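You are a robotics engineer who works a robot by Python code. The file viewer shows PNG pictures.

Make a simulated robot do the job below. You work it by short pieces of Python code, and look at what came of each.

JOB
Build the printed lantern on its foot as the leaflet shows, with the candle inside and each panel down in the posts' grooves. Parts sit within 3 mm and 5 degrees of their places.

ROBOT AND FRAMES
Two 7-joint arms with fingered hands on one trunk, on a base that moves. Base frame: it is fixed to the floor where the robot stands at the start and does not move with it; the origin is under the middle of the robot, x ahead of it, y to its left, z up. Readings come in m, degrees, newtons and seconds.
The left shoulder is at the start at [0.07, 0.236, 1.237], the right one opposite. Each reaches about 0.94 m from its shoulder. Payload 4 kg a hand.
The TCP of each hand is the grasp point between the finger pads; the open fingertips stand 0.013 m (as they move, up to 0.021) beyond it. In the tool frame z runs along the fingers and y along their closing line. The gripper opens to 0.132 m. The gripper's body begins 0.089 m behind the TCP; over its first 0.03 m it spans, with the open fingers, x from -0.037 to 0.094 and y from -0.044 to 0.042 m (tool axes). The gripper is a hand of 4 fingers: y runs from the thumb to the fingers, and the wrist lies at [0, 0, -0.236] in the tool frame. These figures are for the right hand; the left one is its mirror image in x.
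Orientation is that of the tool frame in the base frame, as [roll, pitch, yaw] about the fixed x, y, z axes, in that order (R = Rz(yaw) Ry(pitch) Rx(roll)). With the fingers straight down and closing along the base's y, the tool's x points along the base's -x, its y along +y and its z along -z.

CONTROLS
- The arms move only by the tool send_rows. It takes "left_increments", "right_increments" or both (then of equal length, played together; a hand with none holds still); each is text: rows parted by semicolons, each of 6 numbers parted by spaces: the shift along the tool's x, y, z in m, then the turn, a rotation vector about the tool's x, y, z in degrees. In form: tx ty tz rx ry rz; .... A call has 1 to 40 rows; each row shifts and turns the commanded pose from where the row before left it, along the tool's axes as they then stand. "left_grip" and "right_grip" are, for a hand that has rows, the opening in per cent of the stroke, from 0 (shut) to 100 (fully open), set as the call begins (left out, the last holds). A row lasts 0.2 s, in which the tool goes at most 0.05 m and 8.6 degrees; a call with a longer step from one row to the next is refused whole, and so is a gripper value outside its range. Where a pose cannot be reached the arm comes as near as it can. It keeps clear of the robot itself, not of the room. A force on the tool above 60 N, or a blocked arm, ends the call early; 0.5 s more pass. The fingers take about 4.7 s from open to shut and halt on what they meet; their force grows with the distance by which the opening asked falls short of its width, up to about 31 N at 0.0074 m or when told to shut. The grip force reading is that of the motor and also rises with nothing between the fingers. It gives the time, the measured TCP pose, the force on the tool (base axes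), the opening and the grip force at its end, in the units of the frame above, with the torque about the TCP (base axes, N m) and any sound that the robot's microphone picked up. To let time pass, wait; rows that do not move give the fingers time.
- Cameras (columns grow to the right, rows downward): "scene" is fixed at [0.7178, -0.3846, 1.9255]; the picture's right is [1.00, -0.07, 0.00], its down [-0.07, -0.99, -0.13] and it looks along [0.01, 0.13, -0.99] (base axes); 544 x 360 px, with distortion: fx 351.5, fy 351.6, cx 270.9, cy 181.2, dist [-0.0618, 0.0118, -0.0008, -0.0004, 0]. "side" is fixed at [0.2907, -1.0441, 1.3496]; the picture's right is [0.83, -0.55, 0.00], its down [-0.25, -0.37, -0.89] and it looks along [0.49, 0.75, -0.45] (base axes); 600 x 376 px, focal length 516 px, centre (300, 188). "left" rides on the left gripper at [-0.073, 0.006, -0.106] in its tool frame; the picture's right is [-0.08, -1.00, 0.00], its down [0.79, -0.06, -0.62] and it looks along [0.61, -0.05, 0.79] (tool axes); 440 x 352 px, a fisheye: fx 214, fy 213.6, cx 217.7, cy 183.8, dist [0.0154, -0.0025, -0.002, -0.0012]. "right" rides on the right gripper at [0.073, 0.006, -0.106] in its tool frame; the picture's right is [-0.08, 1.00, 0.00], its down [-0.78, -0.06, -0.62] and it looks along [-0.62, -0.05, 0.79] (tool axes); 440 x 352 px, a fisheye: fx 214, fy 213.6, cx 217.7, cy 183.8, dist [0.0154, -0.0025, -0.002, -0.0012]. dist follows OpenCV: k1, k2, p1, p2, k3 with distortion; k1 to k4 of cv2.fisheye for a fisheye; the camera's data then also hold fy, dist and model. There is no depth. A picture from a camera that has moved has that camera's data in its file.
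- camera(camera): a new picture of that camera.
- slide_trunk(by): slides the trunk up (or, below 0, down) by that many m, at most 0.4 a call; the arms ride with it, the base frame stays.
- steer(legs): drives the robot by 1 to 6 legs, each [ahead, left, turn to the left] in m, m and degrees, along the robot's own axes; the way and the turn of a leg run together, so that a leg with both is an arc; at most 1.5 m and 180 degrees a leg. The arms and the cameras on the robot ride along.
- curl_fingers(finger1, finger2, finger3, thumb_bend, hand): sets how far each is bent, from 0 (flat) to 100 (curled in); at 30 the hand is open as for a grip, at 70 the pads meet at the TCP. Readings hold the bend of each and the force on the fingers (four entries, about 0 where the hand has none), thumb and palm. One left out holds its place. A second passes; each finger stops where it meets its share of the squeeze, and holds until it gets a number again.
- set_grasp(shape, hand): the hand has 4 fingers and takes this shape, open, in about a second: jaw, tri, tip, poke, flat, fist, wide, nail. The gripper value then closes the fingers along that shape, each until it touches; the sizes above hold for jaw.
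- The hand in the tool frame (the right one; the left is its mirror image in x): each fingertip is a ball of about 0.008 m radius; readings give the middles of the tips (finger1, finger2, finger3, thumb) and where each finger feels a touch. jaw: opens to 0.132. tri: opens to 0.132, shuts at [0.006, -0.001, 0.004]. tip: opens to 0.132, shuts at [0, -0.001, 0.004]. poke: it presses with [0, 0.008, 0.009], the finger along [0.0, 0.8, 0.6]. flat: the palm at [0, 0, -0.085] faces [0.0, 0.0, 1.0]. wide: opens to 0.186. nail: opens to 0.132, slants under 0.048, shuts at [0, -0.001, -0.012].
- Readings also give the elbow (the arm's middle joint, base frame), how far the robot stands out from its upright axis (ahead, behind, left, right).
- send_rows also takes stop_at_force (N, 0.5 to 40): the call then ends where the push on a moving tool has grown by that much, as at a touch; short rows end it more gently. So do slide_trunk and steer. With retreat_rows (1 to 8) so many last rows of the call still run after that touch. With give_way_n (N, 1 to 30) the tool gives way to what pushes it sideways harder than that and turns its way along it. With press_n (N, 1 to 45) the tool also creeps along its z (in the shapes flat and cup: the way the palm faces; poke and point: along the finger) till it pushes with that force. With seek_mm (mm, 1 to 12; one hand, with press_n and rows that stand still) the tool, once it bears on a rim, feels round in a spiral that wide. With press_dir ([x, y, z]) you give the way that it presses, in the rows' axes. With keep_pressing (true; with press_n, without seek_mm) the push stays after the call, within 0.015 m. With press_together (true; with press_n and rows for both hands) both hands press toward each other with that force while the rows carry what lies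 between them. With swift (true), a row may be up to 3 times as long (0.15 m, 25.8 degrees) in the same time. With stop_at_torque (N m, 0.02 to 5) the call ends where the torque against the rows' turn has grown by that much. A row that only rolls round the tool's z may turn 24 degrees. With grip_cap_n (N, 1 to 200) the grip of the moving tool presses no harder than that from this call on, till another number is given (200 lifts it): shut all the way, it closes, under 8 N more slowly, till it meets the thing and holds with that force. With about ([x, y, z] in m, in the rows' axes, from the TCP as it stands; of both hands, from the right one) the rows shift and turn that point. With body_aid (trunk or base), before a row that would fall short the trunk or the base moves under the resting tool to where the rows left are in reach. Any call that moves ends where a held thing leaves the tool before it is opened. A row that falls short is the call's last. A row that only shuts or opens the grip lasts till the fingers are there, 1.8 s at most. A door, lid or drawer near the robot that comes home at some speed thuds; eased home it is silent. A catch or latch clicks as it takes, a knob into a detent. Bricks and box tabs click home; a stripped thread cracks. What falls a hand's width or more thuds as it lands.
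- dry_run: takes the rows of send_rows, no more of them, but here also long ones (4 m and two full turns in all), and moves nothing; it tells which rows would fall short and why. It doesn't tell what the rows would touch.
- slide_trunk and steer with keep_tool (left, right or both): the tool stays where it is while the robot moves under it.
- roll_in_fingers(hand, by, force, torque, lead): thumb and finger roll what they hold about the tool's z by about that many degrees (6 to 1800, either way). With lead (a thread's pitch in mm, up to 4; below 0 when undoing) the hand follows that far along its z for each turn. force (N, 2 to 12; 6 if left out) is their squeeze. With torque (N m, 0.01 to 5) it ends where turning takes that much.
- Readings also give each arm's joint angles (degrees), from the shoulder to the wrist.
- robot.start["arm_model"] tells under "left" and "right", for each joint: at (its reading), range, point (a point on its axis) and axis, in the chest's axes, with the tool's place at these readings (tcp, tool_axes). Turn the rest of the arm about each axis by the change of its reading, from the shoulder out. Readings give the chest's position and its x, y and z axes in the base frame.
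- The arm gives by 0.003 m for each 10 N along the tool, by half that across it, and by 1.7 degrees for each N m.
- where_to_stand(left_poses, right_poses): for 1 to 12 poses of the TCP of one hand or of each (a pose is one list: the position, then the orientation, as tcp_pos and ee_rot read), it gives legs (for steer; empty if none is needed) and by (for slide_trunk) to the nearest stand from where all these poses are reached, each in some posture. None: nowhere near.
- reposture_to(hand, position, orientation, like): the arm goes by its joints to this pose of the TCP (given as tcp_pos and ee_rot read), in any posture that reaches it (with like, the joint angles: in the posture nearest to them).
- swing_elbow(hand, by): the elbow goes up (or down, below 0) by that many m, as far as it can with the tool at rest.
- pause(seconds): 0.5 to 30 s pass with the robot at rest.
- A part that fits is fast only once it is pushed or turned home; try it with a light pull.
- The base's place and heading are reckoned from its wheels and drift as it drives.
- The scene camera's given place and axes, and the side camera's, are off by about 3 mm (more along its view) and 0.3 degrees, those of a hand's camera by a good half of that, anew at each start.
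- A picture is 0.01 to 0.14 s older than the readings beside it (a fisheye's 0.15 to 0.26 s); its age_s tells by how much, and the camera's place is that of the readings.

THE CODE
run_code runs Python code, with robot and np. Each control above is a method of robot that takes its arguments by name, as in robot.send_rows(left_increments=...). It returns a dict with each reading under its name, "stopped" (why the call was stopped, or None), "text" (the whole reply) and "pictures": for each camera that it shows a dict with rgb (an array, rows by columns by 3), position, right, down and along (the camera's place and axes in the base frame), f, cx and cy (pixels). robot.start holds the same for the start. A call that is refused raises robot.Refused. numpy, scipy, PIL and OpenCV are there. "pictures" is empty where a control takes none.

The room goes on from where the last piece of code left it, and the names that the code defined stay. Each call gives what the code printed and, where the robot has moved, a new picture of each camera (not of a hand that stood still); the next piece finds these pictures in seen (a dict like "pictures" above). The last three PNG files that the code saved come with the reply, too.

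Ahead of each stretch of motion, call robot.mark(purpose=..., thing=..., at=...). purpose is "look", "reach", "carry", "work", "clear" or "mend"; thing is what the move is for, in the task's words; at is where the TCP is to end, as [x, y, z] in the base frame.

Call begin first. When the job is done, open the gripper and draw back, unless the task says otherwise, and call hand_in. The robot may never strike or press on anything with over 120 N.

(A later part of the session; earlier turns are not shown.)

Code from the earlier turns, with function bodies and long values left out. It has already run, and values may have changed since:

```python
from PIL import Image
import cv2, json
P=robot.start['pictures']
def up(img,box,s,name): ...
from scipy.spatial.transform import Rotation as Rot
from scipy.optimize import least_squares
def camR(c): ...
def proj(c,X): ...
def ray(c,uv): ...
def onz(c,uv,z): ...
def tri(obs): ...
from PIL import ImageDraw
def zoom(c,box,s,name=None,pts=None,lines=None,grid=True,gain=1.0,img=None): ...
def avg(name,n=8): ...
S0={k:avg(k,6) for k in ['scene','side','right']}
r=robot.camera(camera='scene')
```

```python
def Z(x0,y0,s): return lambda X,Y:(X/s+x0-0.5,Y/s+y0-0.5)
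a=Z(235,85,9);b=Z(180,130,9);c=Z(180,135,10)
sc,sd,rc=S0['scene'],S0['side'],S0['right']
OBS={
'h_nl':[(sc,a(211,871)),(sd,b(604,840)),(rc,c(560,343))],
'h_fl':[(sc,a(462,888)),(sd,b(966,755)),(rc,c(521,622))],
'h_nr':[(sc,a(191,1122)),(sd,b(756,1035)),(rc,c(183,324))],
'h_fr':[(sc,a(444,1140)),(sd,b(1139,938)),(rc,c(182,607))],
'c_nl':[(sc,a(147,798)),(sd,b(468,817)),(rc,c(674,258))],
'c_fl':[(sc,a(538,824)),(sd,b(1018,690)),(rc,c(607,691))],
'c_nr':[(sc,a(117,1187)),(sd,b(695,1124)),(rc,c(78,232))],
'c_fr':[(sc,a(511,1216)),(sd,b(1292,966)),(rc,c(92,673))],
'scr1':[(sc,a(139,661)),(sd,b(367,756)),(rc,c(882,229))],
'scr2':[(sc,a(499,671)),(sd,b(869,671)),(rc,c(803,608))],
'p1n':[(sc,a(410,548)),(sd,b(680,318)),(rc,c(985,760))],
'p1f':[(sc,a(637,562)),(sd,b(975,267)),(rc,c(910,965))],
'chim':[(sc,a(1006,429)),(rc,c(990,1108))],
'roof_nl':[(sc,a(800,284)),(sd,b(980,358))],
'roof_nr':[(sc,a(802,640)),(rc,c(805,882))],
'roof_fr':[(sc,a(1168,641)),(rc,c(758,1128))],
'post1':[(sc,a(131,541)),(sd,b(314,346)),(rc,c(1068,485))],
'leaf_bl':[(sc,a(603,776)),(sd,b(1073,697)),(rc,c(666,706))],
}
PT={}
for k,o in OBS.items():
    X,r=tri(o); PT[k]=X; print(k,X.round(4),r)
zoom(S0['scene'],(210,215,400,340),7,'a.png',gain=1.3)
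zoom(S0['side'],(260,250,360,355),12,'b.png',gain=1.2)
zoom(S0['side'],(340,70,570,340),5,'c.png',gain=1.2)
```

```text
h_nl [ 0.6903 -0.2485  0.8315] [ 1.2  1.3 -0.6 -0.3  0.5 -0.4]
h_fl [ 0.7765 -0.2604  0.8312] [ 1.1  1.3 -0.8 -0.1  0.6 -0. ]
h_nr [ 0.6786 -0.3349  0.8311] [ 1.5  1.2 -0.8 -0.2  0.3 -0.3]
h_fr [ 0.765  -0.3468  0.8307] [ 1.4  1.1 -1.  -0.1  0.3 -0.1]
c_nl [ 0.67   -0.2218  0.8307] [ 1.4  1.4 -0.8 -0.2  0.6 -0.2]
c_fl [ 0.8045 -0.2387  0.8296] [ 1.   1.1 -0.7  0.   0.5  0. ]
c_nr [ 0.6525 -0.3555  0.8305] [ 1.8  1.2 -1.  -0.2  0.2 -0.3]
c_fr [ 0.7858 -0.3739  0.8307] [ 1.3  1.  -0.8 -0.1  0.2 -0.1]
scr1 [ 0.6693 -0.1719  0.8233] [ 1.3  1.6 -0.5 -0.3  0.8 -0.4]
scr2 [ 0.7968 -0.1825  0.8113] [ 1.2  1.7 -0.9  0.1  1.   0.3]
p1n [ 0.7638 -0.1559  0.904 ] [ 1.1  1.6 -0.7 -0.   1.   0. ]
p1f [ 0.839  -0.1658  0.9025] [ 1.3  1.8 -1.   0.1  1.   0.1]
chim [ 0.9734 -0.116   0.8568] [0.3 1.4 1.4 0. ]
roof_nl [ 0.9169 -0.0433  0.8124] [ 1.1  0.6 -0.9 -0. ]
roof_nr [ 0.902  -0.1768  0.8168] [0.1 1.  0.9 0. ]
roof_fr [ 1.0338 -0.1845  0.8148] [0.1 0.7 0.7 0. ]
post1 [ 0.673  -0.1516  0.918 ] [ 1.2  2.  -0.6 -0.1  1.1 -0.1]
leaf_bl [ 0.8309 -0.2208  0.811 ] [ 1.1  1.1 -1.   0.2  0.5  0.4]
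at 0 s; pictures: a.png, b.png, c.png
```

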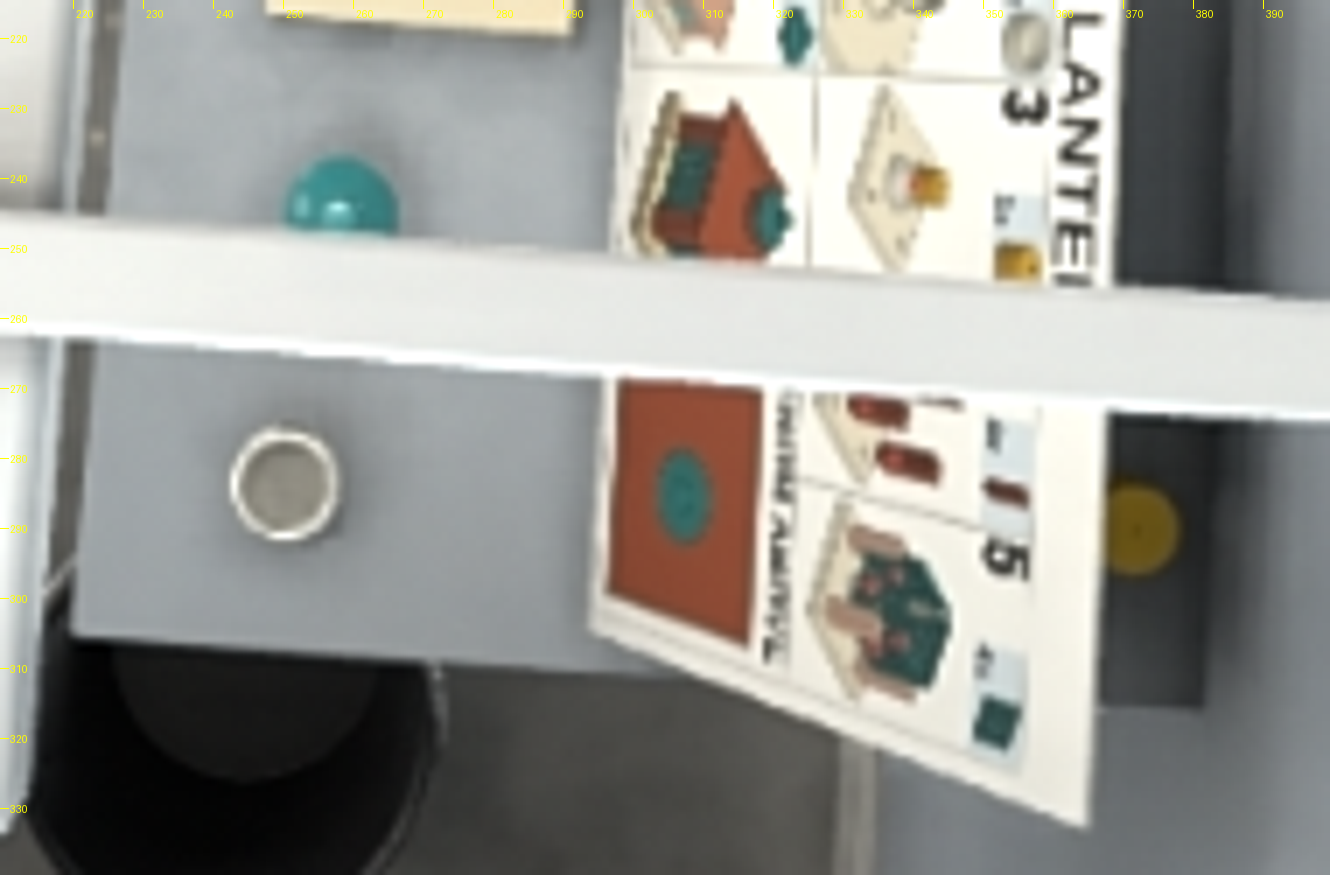

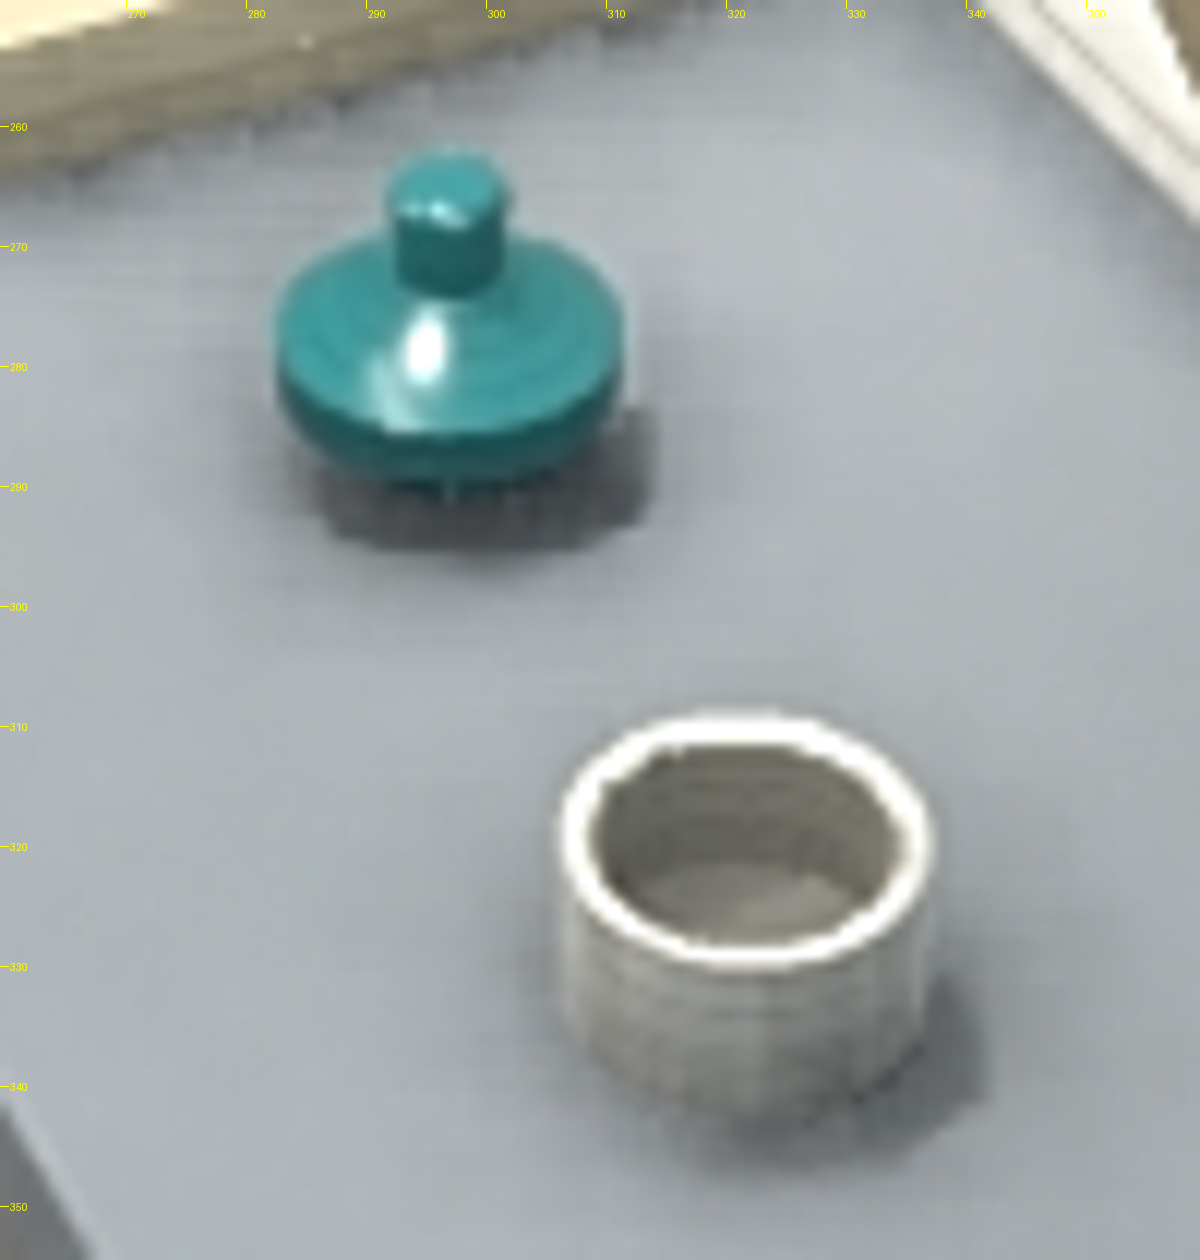

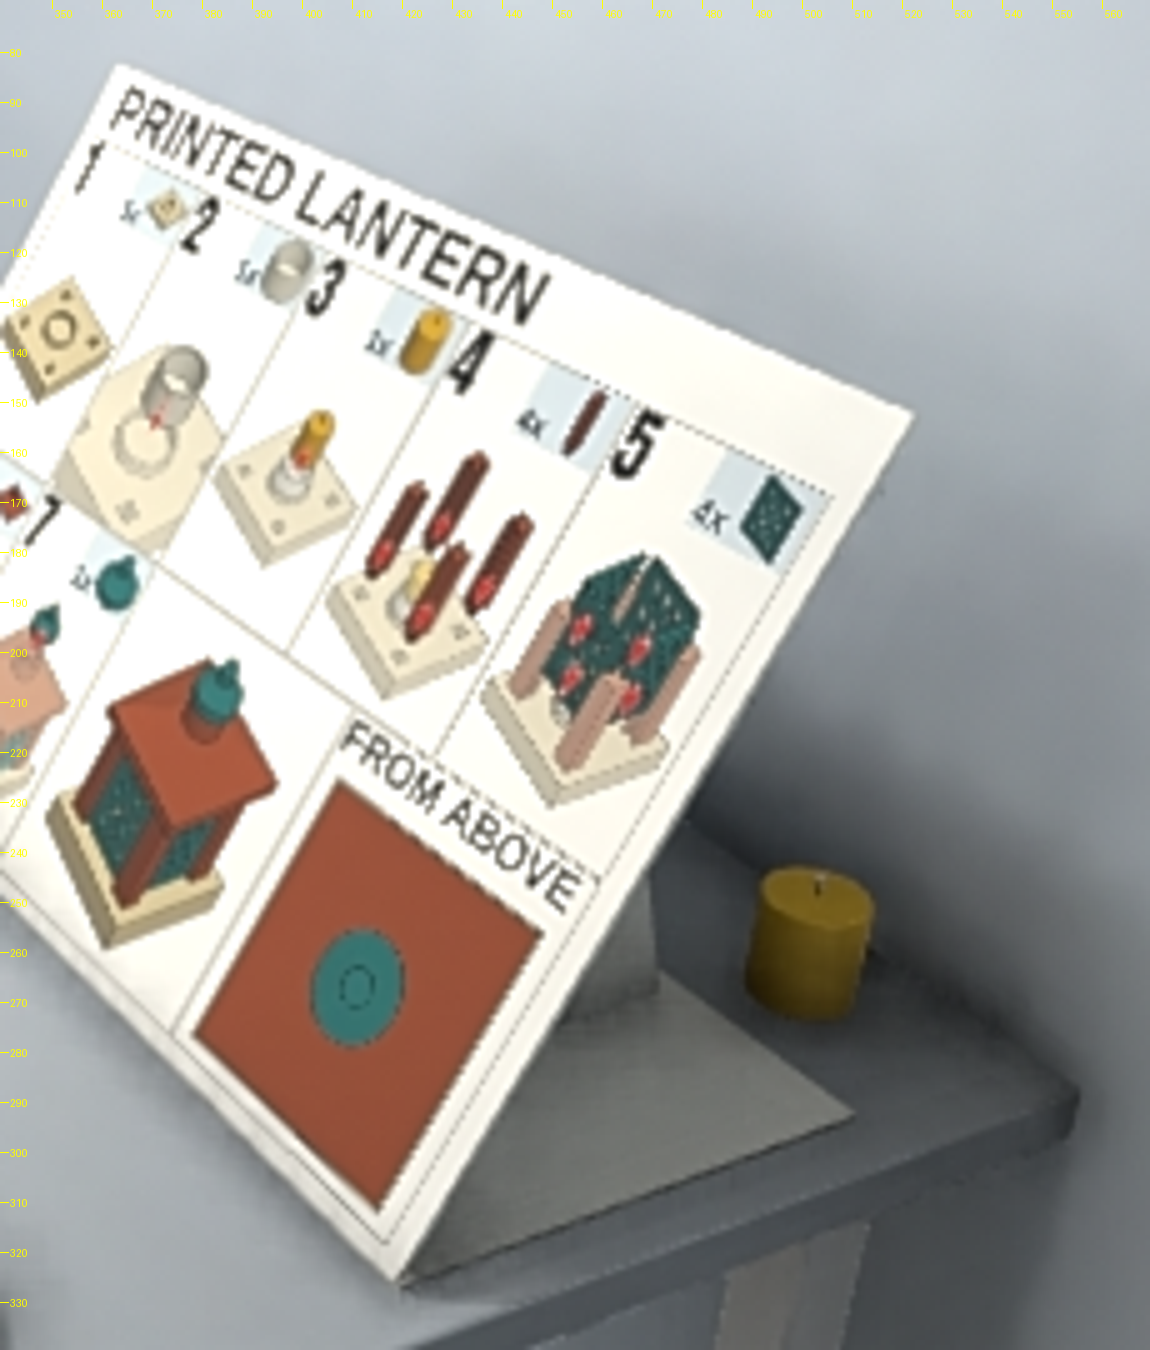

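```python
a2=Z(210,215,7);b2=Z(260,250,12);c2=Z(340,70,5); r0=Z(70,110,5)
OBS.update({
'cup':[(sc,a2(285,484)),(sd,b2(745,840))],
'knob':[(sc,a2(340,212)),(sd,b2(448,188)),(rc,r0(410,323))],
'candle':[(sc,a2(1136,529)),(sd,c2(818,897))],
'leaf_br':[(sc,a2(590,630)),(sd,c2(397,1283))],
'leaf_tr':[(sc,a2(1088,828)),(sd,c2(914,414))],
'leaf_tl':[(sc,a(1235,665)),(sd,c2(118,63))],
'tab_fr':[(sc,a2(1203,708)),(sd,c2(1079,1092))],
'tab_nl':[(sc,a(33,50)),(sd,(168.6,183.2))],
'tab_nr':[(sc,a2(72,635)),(rc,r0(52,90))],
})
for k,o in list(OBS.items())[-9:]:
    X,r=tri(o); PT[k]=X; print(k,X.round(4),r)
def dia(c,X,p,q):
    d1=ray(c,p)[0];d2=ray(c,q)[0]; return np.linalg.norm(X-c['position'])*np.arccos(d1@d2)
print('cup outer',dia(sd,PT['cup'],b2(558,835),b2(933,845)),'inner',dia(sd,PT['cup'],b2(588,838),b2(902,845)))
print('candle',dia(sd,PT['candle'],c2(761,886),c2(874,910)))
print('knob',dia(sd,PT['knob'],b2(274,335),b2(624,335)),dia(sd,PT['knob'],b2(386,195),b2(511,195)),dia(sd,PT['knob'],b2(394,255),b2(504,255)))
# flatten leaflet
def flat(c,o,u,v,W,H):
    U,V=np.meshgrid(np.linspace(0,1,W),np.linspace(0,1,H))
    X=o+U.reshape(-1,1)*u+V.reshape(-1,1)*v
    p=proj(c,X).astype(np.float32)
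    return cv2.remap(np.asarray(c['rgb'],np.float32),p[:,0].reshape(H,W),p[:,1].reshape(H,W),cv2.INTER_CUBIC).clip(0,255).astype(np.uint8)
o=PT['leaf_tl'];u=PT['leaf_tr']-o;v=PT['leaf_bl']-o
print(np.linalg.norm(u),np.linalg.norm(v))
Image.fromarray(flat(sd,o,u,v,1400,950)).save('a.png')
Image.fromarray(flat(sc,o,u,v,1400,950)).save('b.png')
zoom(sc,(0,0,544,360),2.5,'c.png',gain=1.2)
```

```text
cup [ 0.6486 -0.5599  0.8298] [ 1.9  1.1 -1.1  0. ]
knob [ 0.6801 -0.4437  0.8473] [ 1.7  1.2 -1.3  0.2  0.2  0.4]
candle [ 1.0114 -0.6025  0.8462] [ 1.2  1.1 -1.   0.2]
leaf_br [ 0.7769 -0.6357  0.8101] [ 1.7  1.2 -1.   0.1]
leaf_tr [ 0.9247 -0.6547  1.0684] [ 0.8  0.8 -0.7  0.2]
leaf_tl [ 0.9812 -0.2374  1.0678] [ 0.6  0.4 -0.6  0. ]
tab_fr [ 1.0454 -0.6913  0.8035] [ 1.1  1.  -0.8  0.2]
tab_nl [0.6441 0.0684 0.8021] [ 1.6  0.6 -1.2 -0.1]
tab_nr [ 0.5464 -0.6165  0.8118] [ 0.8 -0.7 -0.8 -0.4]
cup outer 0.04655180644023987 inner 0.03897846774615392
candle 0.03768092848148666
knob 0.04863703430075523 0.01743624352730793 0.0153215084922642
0.42110303680811406 0.2980305287582794
at 0 s; pictures: a.png, b.png, c.png
```

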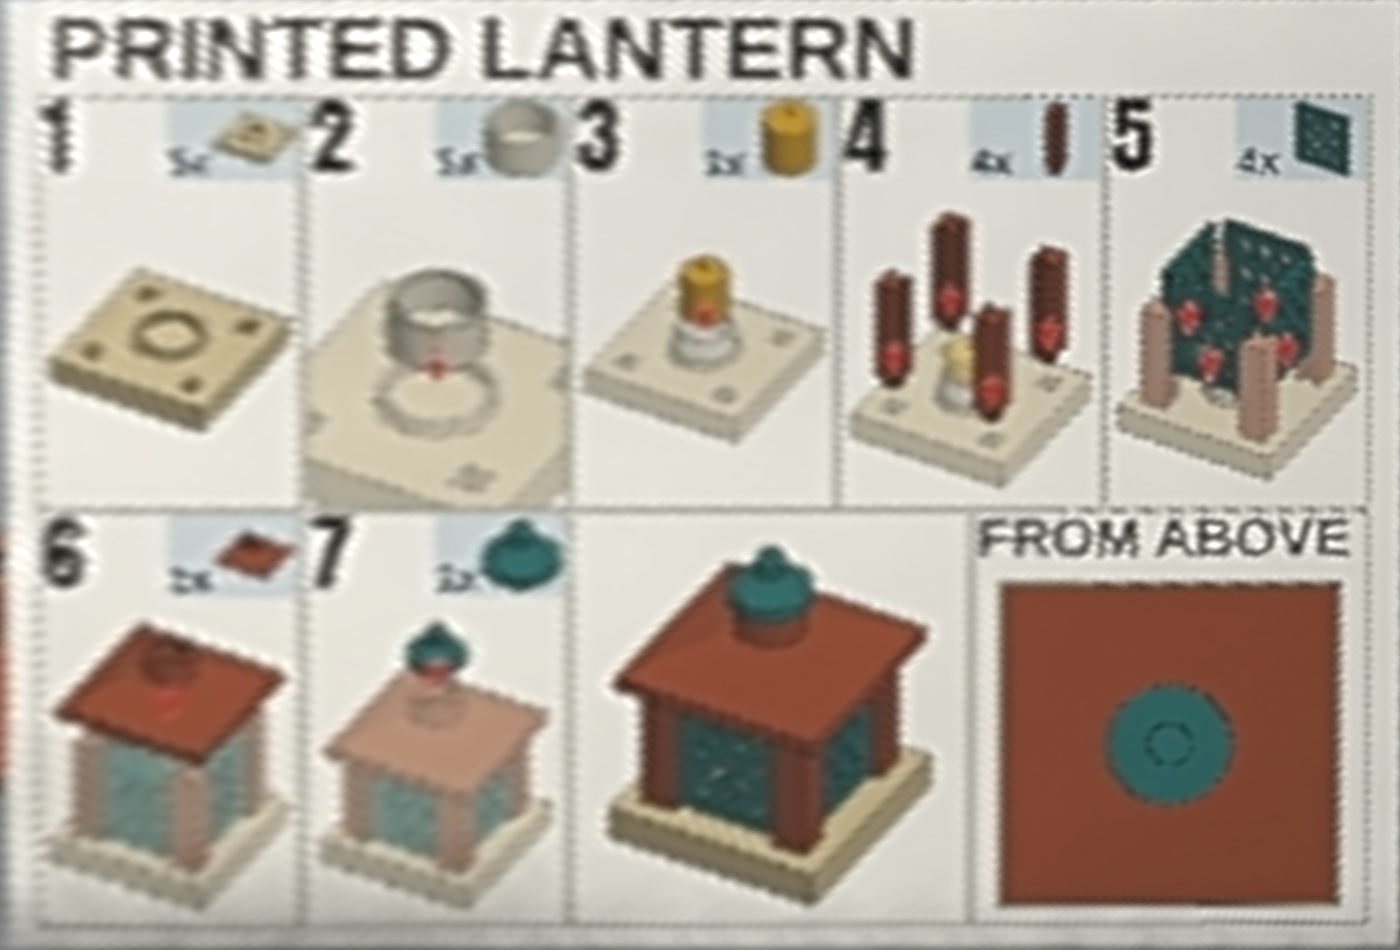

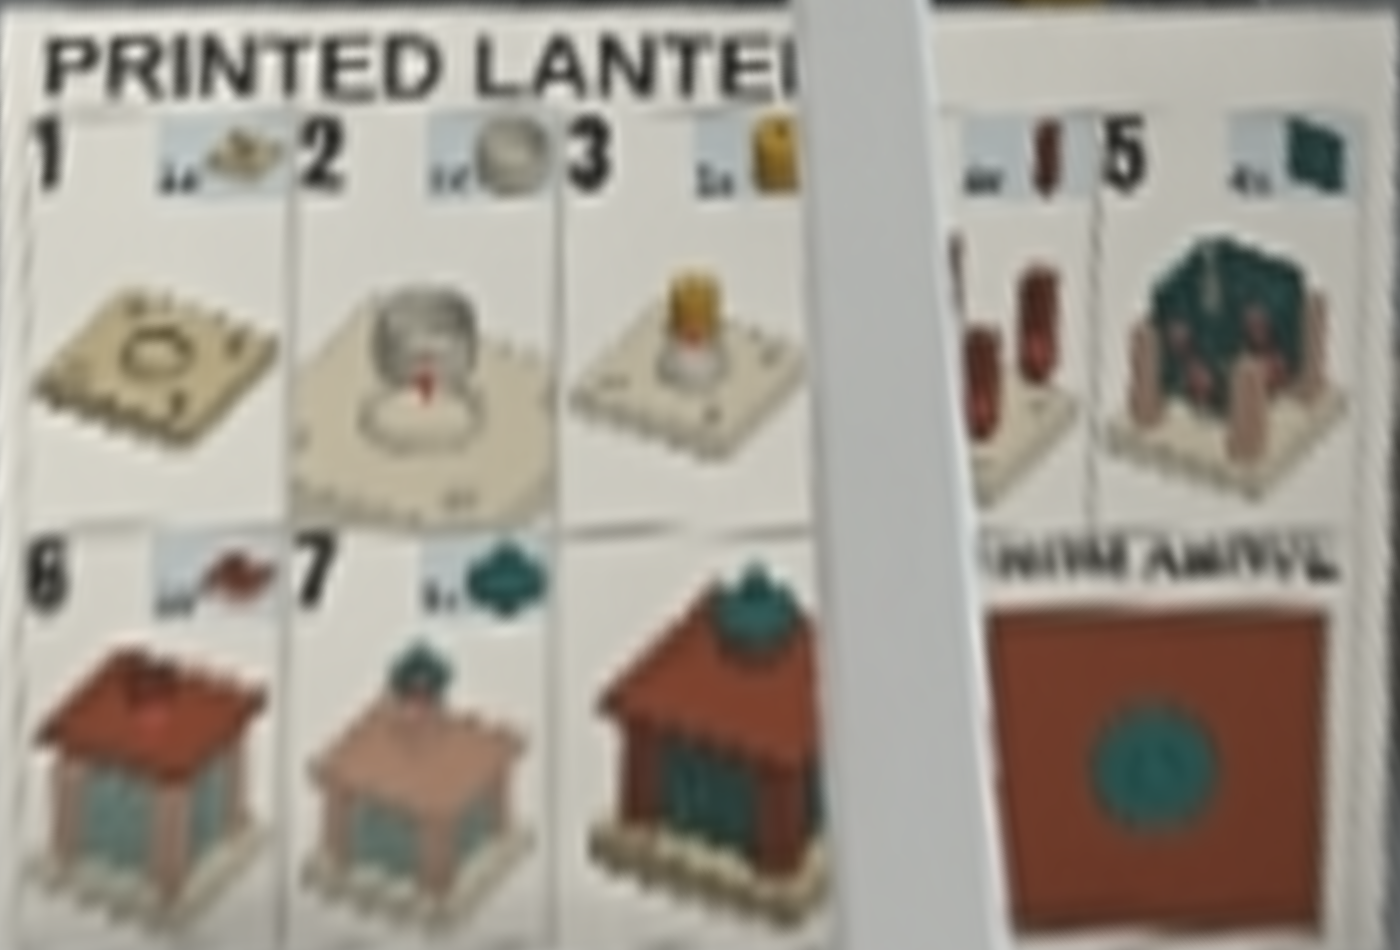

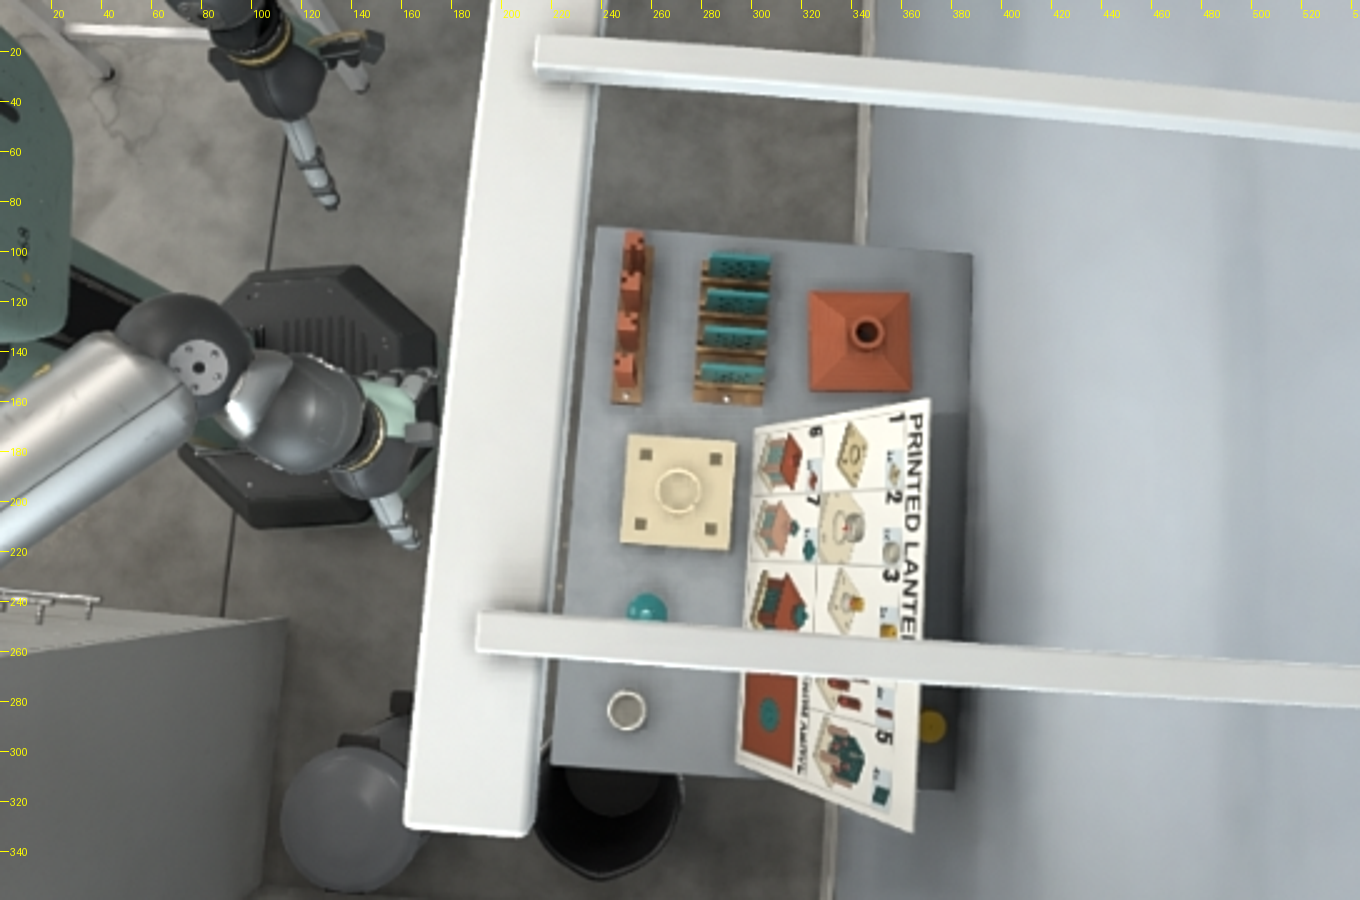

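```python
S0['left']=avg('left',3); lc=S0['left']
zoom(rc,(0,0,440,200),3.2,'a.png',gain=1.2)
zoom(lc,(100,0,440,300),4,'b.png',gain=1.2)
zoom(sd,(0,0,600,376),2.4,'c.png',gain=1.3)
TH=np.radians(-7.8); O=np.array([0.7276,-0.2977,0]); RT=Rot.from_euler('z',TH).as_matrix()
toT=lambda X:(np.asarray(X)-O)@RT
frT=lambda U:np.asarray(U,float)@RT.T+O
for k,v in PT.items(): print(k,toT(v).round(4))
print('wall floor',toT(onz(sc,[(341.3,90),(329,340)],0)).round(3), toT(onz(sc,[(346,90),(334.5,335)],0.08)).round(3))
print('base',onz(sc,[(106,107),(143,105),(174,133),(103,211),(140,210),(72,181)],0.15).round(3))
```

```text
h_nl [-0.0437  0.0437  0.8315]
h_fl [0.0434 0.0436 0.8312]
h_nr [-0.0435 -0.0435  0.8311]
h_fr [ 0.0437 -0.0436  0.8307]
c_nl [-0.0674  0.0674  0.8307]
c_fl [0.0682 0.0688 0.8296]
c_nr [-0.0666 -0.0675  0.8305]
c_fr [ 0.068  -0.0676  0.8307]
scr1 [-0.0748  0.1167  0.8233]
scr2 [0.0529 0.1236 0.8113]
p1n [0.0166 0.1454 0.904 ]
p1f [0.0925 0.1458 0.9025]
chim [0.2188 0.2134 0.8568]
roof_nl [0.1531 0.2777 0.8124]
roof_nr [0.1564 0.1435 0.8168]
roof_fr [0.288  0.1537 0.8148]
post1 [-0.0739  0.1373  0.918 ]
leaf_bl [0.0919 0.0902 0.811 ]
cup [-0.0427 -0.2705  0.8298]
knob [-0.0273 -0.1511  0.8473]
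candle [ 0.3225 -0.2635  0.8462]
leaf_br [ 0.0947 -0.3282  0.8101]
leaf_tr [ 0.2437 -0.327   1.0684]
leaf_tl [0.2431 0.0941 1.0678]
tab_fr [ 0.3683 -0.3468  0.8035]
tab_nl [-0.1324  0.3513  0.8021]
tab_nr [-0.1362 -0.3404  0.8118]
wall floor [[ 0.353  0.71   0.   ]
 [ 0.351 -0.67   0.   ]] [[ 0.364  0.678  0.08 ]
 [ 0.363 -0.619  0.08 ]]
base [[-0.114  0.295  0.15 ]
 [ 0.086  0.29   0.15 ]
 [ 0.247  0.126  0.15 ]
 [-0.133 -0.256  0.15 ]
 [ 0.059 -0.263  0.15 ]
 [-0.296 -0.09   0.15 ]]
at 0 s; pictures: a.png, b.png, c.png
```

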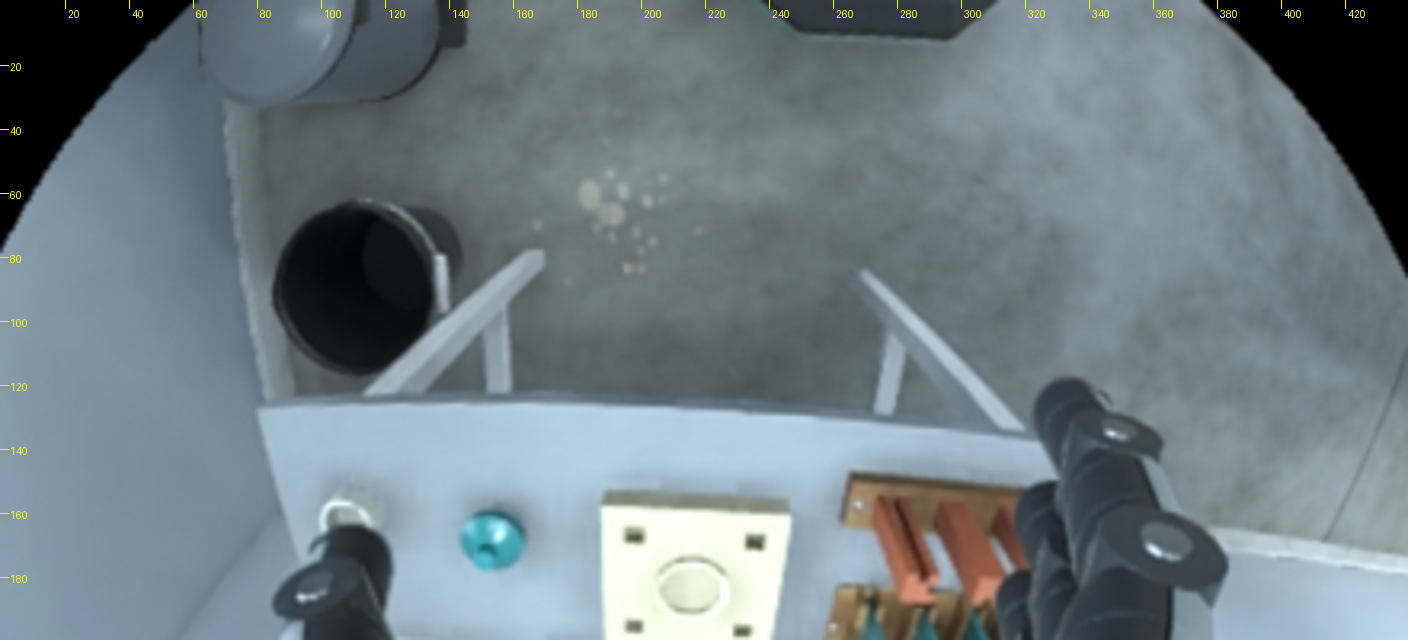

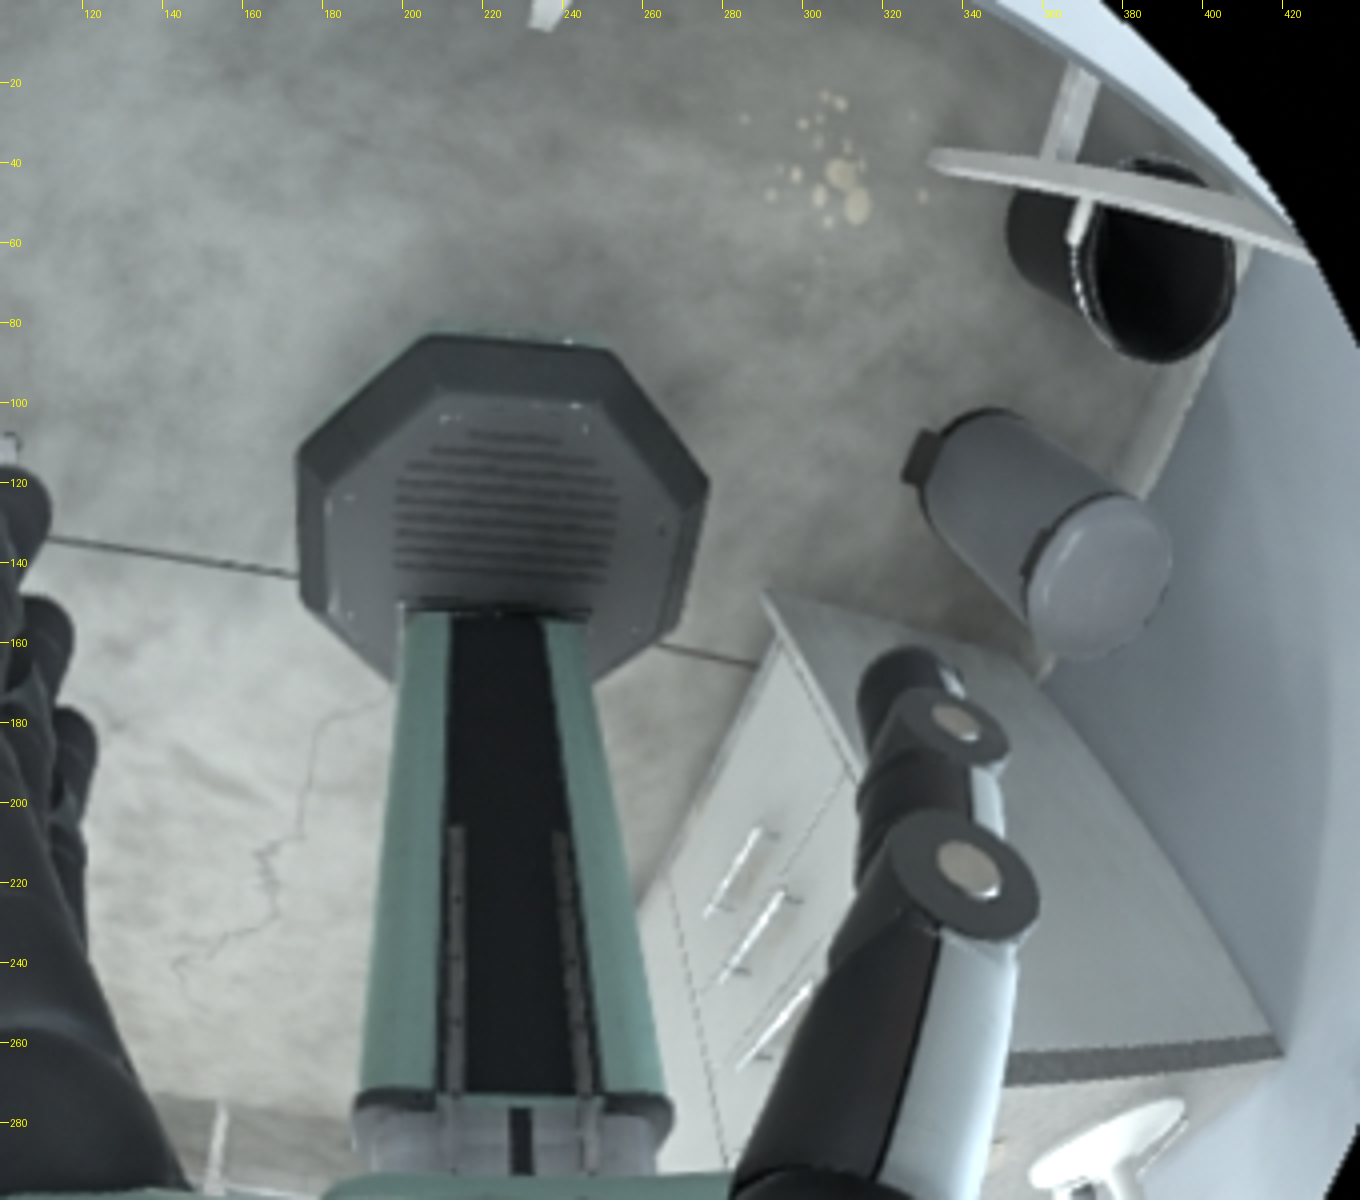

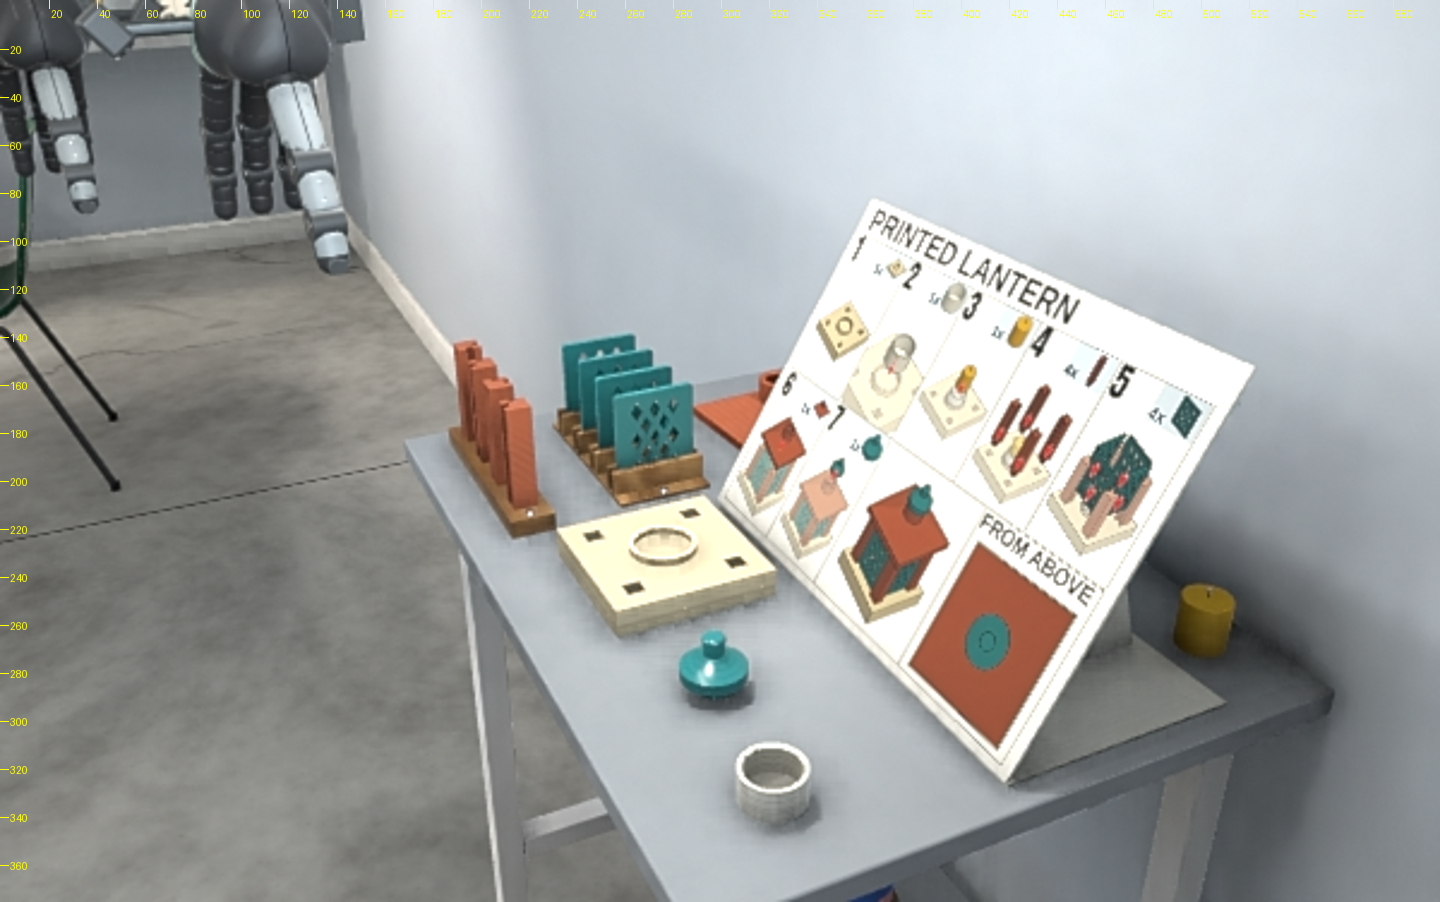

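```python
q=Z(0,0,3.2)
print('legs',toT(onz(rc,[q(544,250),q(526,250),q(544,268),q(866,268),q(852,275)],0)).round(3))
print('right wall',toT(onz(rc,[q(258,115),q(293,390)],0)).round(3))
print('bucket',toT(onz(rc,[q(461,245),q(425,205)],0)).round(3),'pedal',onz(rc,[q(466,48),q(466,2)],0.02).round(3))
ql=Z(100,0,4)
print('cabinet',onz(lc,[ql(762,590)],0).round(3), tri([(lc,ql(762,590)),(sc,Z(0,0,2.5)(288,619))]))
print('strut',toT(onz(sd,[c2(657,992),c2(855,1112),c2(560,1020)],0.808)).round(3))
AM=robot.start['arm_model']
def fk(hand,qd,full=False):
    m=AM[hand]; R=np.eye(3); t=np.zeros(3); pts=[]
    for i in range(7):
        p=np.array(m['point'][i]); ax=np.array(m['axis'][i]); ax=ax/np.linalg.norm(ax)
        pts.append(R@p+t)
        Ri=Rot.from_rotvec(ax*np.radians(qd[i]-m['at'][i])).as_matrix()
        t=R@(p-Ri@p)+t; R=R@Ri
    Pp=R@np.array(m['tcp'])+t; Rr=R@np.array(m['tool_axes']).T
    return (Pp,Rr,np.array(pts)) if full else (Pp,Rr)
def ik(hand,Pc,Rc,q0,w=0.0005):
    m=AM[hand]; lo,hi=np.array(m['range']).T
    def f(x):
        p,R=fk(hand,x); return np.concatenate([(p-Pc)*10,Rot.from_matrix(R@Rc.T).as_rotvec(),w*np.radians(x-q0)])
    r=least_squares(f,np.clip(q0,lo+1.1,hi-1.1),bounds=(lo+1,hi-1),x_scale=30)
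    return r.x,np.linalg.norm(r.fun[:3])/10,np.degrees(np.linalg.norm(r.fun[3:6]))
def Rdown(psi,az=0,tilt=0):
    # tool pointing down, tool x (right hand's camera side) at azimuth psi in the table frame; wrist leaned by tilt toward azimuth az
    R=Rot.from_euler('z',psi,degrees=True).as_matrix()@np.diag([1,-1,-1.])
    k=np.array([-np.sin(np.radians(az)),np.cos(np.radians(az)),0])
    return RT@Rot.from_rotvec(k*np.radians(tilt)).as_matrix()@R
eul=lambda R:Rot.from_matrix(R).as_euler('xyz',degrees=True)
pose=lambda U,R:[float(x) for x in list(frT(U))+list(eul(R))]
for j4 in [2,10,20,30,60,90,120,144]:
    qq=np.array(AM['right']['at']);qq[3]=j4; pts=fk('right',qq,True)[2]; print(j4,np.linalg.norm(pts[5]-pts[1]).round(3))
Rc=Rdown(70,-110,35)
print((RT.T@Rc).round(2))
print(robot.where_to_stand(right_poses=[pose([0.3225,-0.2635,0.836],Rc)])['text'])
print(robot.where_to_stand(right_poses=[pose([0.3225,-0.2635,0.836],Rc),pose([-0.043,-0.27,0.825],Rdown(180)),pose([0,0,0.86],Rdown(180)),pose([-0.074,0.29,0.95],Rdown(90)),pose([0.055,0.28,0.9],Rdown(180))],left_poses=[pose([0.219,0.213,0.85],Rdown(0))])['text'])
print(robot.dry_run(right_increments="-0.1 -0.2 0.2 0 0 0"))
```

```text
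legs [[-0.099 -0.276  0.   ]
 [-0.1   -0.309  0.   ]
 [-0.065 -0.276  0.   ]
 [-0.101  0.301  0.   ]
 [-0.084  0.278  0.   ]]
right wall [[-0.419 -0.838  0.   ]
 [ 0.165 -0.844  0.   ]]
bucket [[-0.114 -0.431  0.   ]
 [-0.194 -0.496  0.   ]] pedal [[ 0.201 -0.636  0.02 ]
 [ 0.116 -0.626  0.02 ]]
cabinet [[-0.12  -0.449  0.   ]] (array([-0.13338225, -0.44821459,  0.00212201]), array([-0.5,  1.8,  1.5,  0.2]))
strut [[ 0.276 -0.244  0.808]
 [ 0.288 -0.326  0.808]
 [ 0.233 -0.242  0.808]]
2 0.664
10 0.666
20 0.664
30 0.657
60 0.606
90 0.516
120 0.392
144 0.275
[[ 0.28  0.94  0.2 ]
 [ 0.77 -0.34  0.54]
 [ 0.57 -0.   -0.82]]
legs: [[0.45, -0.225, 0.0]]
by: 0.0
legs: None
by: None
{'stopped': None, 'text': 'every row is in reach\nright fingertips at the last pose, as now bent (base frame): [[0.563, -0.401, 0.929], [0.586, -0.401, 0.929], [0.609, -0.401, 0.929], [0.586, -0.55, 0.93]]', 'every row is in reach': '', 'right fingertips at the last pose, as now bent (base frame)': [[0.563, -0.401, 0.929], [0.586, -0.401, 0.929], [0.609, -0.401, 0.929], [0.586, -0.55, 0.93]], 'pictures': {}}
at 0 s; pictures: scene, side
```

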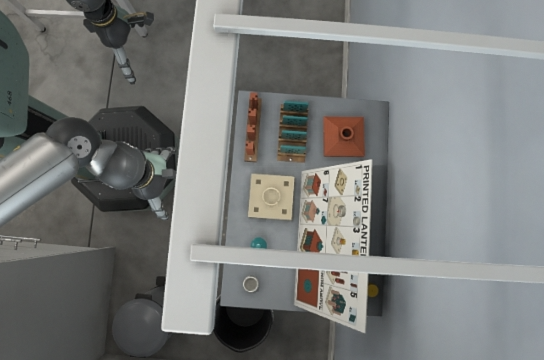

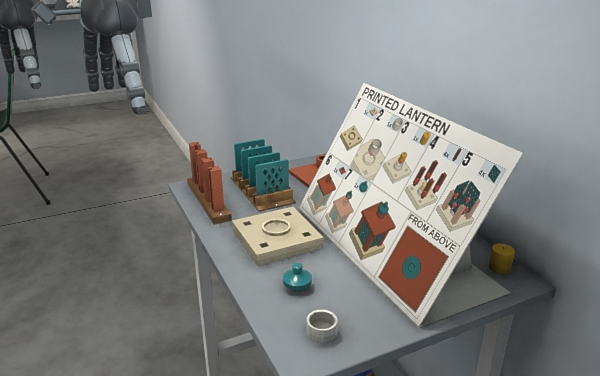

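```python
ST=dict(robot.start)
def meas(hand,s=None):
    s=s or ST
    return np.array(s[hand+'_tcp_pos'],float),Rot.from_euler('xyz',s[hand+'_ee_rot'],degrees=True).as_matrix()
def rows_of(p,R,poses):
    out=[]
    for p2,R2 in poses:
        t=R.T@(p2-p); rv=np.degrees(Rot.from_matrix(R.T@R2).as_rotvec())
        out.append(' '.join(['%.5f'%x for x in t]+['%.4f'%x for x in rv])); p,R=p2,R2
    return '; '.join(out)
RL=lambda camaz,az=0,tilt=0:Rdown(camaz+180,az,tilt)
Rc=Rdown(250,-110,35)
right_route=[([-0.043,-0.27,0.90],Rdown(250)),([-0.043,-0.27,0.835],Rdown(250)),([0,0,0.9],Rdown(250)),([0,0,0.86],Rdown(250)),([0.0,-0.35,0.92],Rdown(250,-110,15)),([0.1,-0.42,0.92],Rdown(250,-110,25)),([0.28,-0.40,0.9],Rc),([0.3225,-0.2635,0.845],Rc),([0.28,-0.40,0.9],Rc),([0.03,-0.38,0.92],Rc),([0,0,0.92],Rc),([0,0,0.875],Rc),([-0.03,-0.3,0.95],Rdown(250)),([-0.027,-0.151,0.85],Rdown(250)),([0,0,1.04],Rdown(250))]
left_route=[([-0.074,0.29,1.0],RL(90)),([-0.074,0.29,0.91],RL(90)),([-0.074,0.2,1.04],RL(90)),([-0.074,0.137,0.91],RL(90)),([-0.0436,0.0436,0.92],RL(90)),([0.0436,-0.0436,0.92],RL(90)),([0.0436,0.0436,0.92],RL(180)),([0.055,0.145,0.9],RL(180)),([0.055,0.28,0.9],RL(180)),([0,0.0436,1.04],RL(180)),([0,-0.0436,1.04],RL(180)),([-0.0436,0,1.04],RL(90)),([0.0436,0,0.92],RL(90)),([0.219,0.213,0.86],RL(135)),([0,0,1.0],RL(135))]
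for (u,v,h,dz) in [(-0.43,-0.05,0,0),(-0.41,-0.05,0,0),(-0.43,-0.08,0,0),(-0.44,-0.08,0,-0.08),(-0.41,-0.07,4,0)]:
    B=frT([u,v,dz]); H=Rot.from_euler('z',h,degrees=True).as_matrix()
    print('---',u,v,h,dz,B.round(3))
    for hand,route in [('right',right_route),('left',left_route)]:
        ps=[(H.T@(frT(U)-B),H.T@R) for U,R in route]
        try: print(hand,robot.dry_run(**{hand+'_increments':rows_of(*meas(hand),ps)})['text'][:700])
        except robot.Refused as e: print(hand,'refused',e)
```

```text
--- -0.43 -0.05 0 0 [ 0.295 -0.289  0.   ]
right right hand would fall short: row 3, 4, 5, 7, 8, 9, 11, 12, 14, 15 (row 3: joint 1, 2 at its end (1 is at the shoulder); short by 0.184 m and 0.0 degrees; another posture of the arm reaches the last pose; with body_aid the robot looks for a place from which the rows are in reach)
right fingertips at the last pose, as now bent (base frame): [[0.356, 0.006, 1.035], [0.367, 0.027, 1.035], [0.377, 0.047, 1.035], [0.498, -0.043, 1.036]]
left every row is in reach
left fingertips at the last pose, as now bent (base frame): [[0.358, -0.035, 0.995], [0.372, -0.053, 0.995], [0.386, -0.072, 0.995], [0.492, 0.038, 0.996]]
--- -0.41 -0.05 0 0 [ 0.315 -0.292  0.   ]
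right right hand would fall short: row 3, 4, 5, 8, 9, 11, 12, 14, 15 (row 3: joint 1, 2 at its end (1 is at the shoulder); short by 0.187 m and 0.0 degrees; the last pose is in reach with the trunk moved by -0.45 m; with body_aid the robot looks for a place from which the rows are in reach)
right fingertips at the last pose, as now bent (base frame): [[0.336, 0.009, 1.035], [0.347, 0.03, 1.035], [0.358, 0.05, 1.035], [0.479, -0.04, 1.036]]
left every row is in reach
left fingertips at the last pose, as now bent (base frame): [[0.339, -0.032, 0.995], [0.352, -0.051, 0.995], [0.366, -0.069, 0.995], [0.472, 0.04, 0.996]]
--- -0.43 -0.08 0 0 [ 0.291 -0.319  0.   ]
right right hand would fall short: row 3, 4, 5, 8, 9, 11, 12, 13, 14, 15 (row 3: joint 1, 2 at its end (1 is at the shoulder); short by 0.223 m and 0.0 degrees; the last pose is in reach with the trunk moved by -0.45 m; with body_aid the robot looks for a place from which the rows are in reach)
right fingertips at the last pose, as now bent (base frame): [[0.36, 0.036, 1.035], [0.371, 0.057, 1.035], [0.382, 0.077, 1.035], [0.502, -0.013, 1.036]]
left every row is in reach
left fingertips at the last pose, as now bent (base frame): [[0.362, -0.005, 0.995], [0.376, -0.024, 0.995], [0.39, -0.042, 0.995], [0.496, 0.067, 0.996]]
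--- -0.44 -0.08 0 -0.08 [ 0.281 -0.317 -0.08 ]
right right hand would fall short: row 3, 4, 5, 8, 12, 14, 15 (row 3: joint 1, 2 at its end (1 is at the shoulder); short by 0.166 m and 0.0 degrees; the last pose is in reach with the trunk moved by -0.35 m; with body_aid the robot looks for a place from which the rows are in reach)
right fingertips at the last pose, as now bent (base frame): [[0.37, 0.035, 1.115], [0.381, 0.055, 1.115], [0.391, 0.075, 1.115], [0.512, -0.015, 1.116]]
left every row is in reach
left fingertips at the last pose, as now bent (base frame): [[0.372, -0.006, 1.075], [0.386, -0.025, 1.075], [0.4, -0.043, 1.075], [0.505, 0.066, 1.076]]
--- -0.41 -0.07 4 0 [ 0.312 -0.311  0.   ]
right right hand would fall short: row 1, 3, 4, 5, 8, 9, 11, 12, 13, 14, 15 (row 1: joint 1, 4 at its end (1 is at the shoulder); short by 0.02 m and 4.0 degrees; another posture of the arm reaches the last pose; with body_aid the robot looks for a place from which the rows are in reach)
right fingertips at the last pose, as now bent (base frame): [[0.34, 0.005, 1.035], [0.352, 0.025, 1.035], [0.364, 0.044, 1.035], [0.479, -0.054, 1.036]]
left every row is in reach
left fingertips at the last pose, as now bent (base frame): [[0.34, -0.036, 0.995], [0.352, -0.056, 0.995], [0.365, -0.075, 0.995], [0.477, 0.027, 0.996]]
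at 0 s; pictures: scene, side
```

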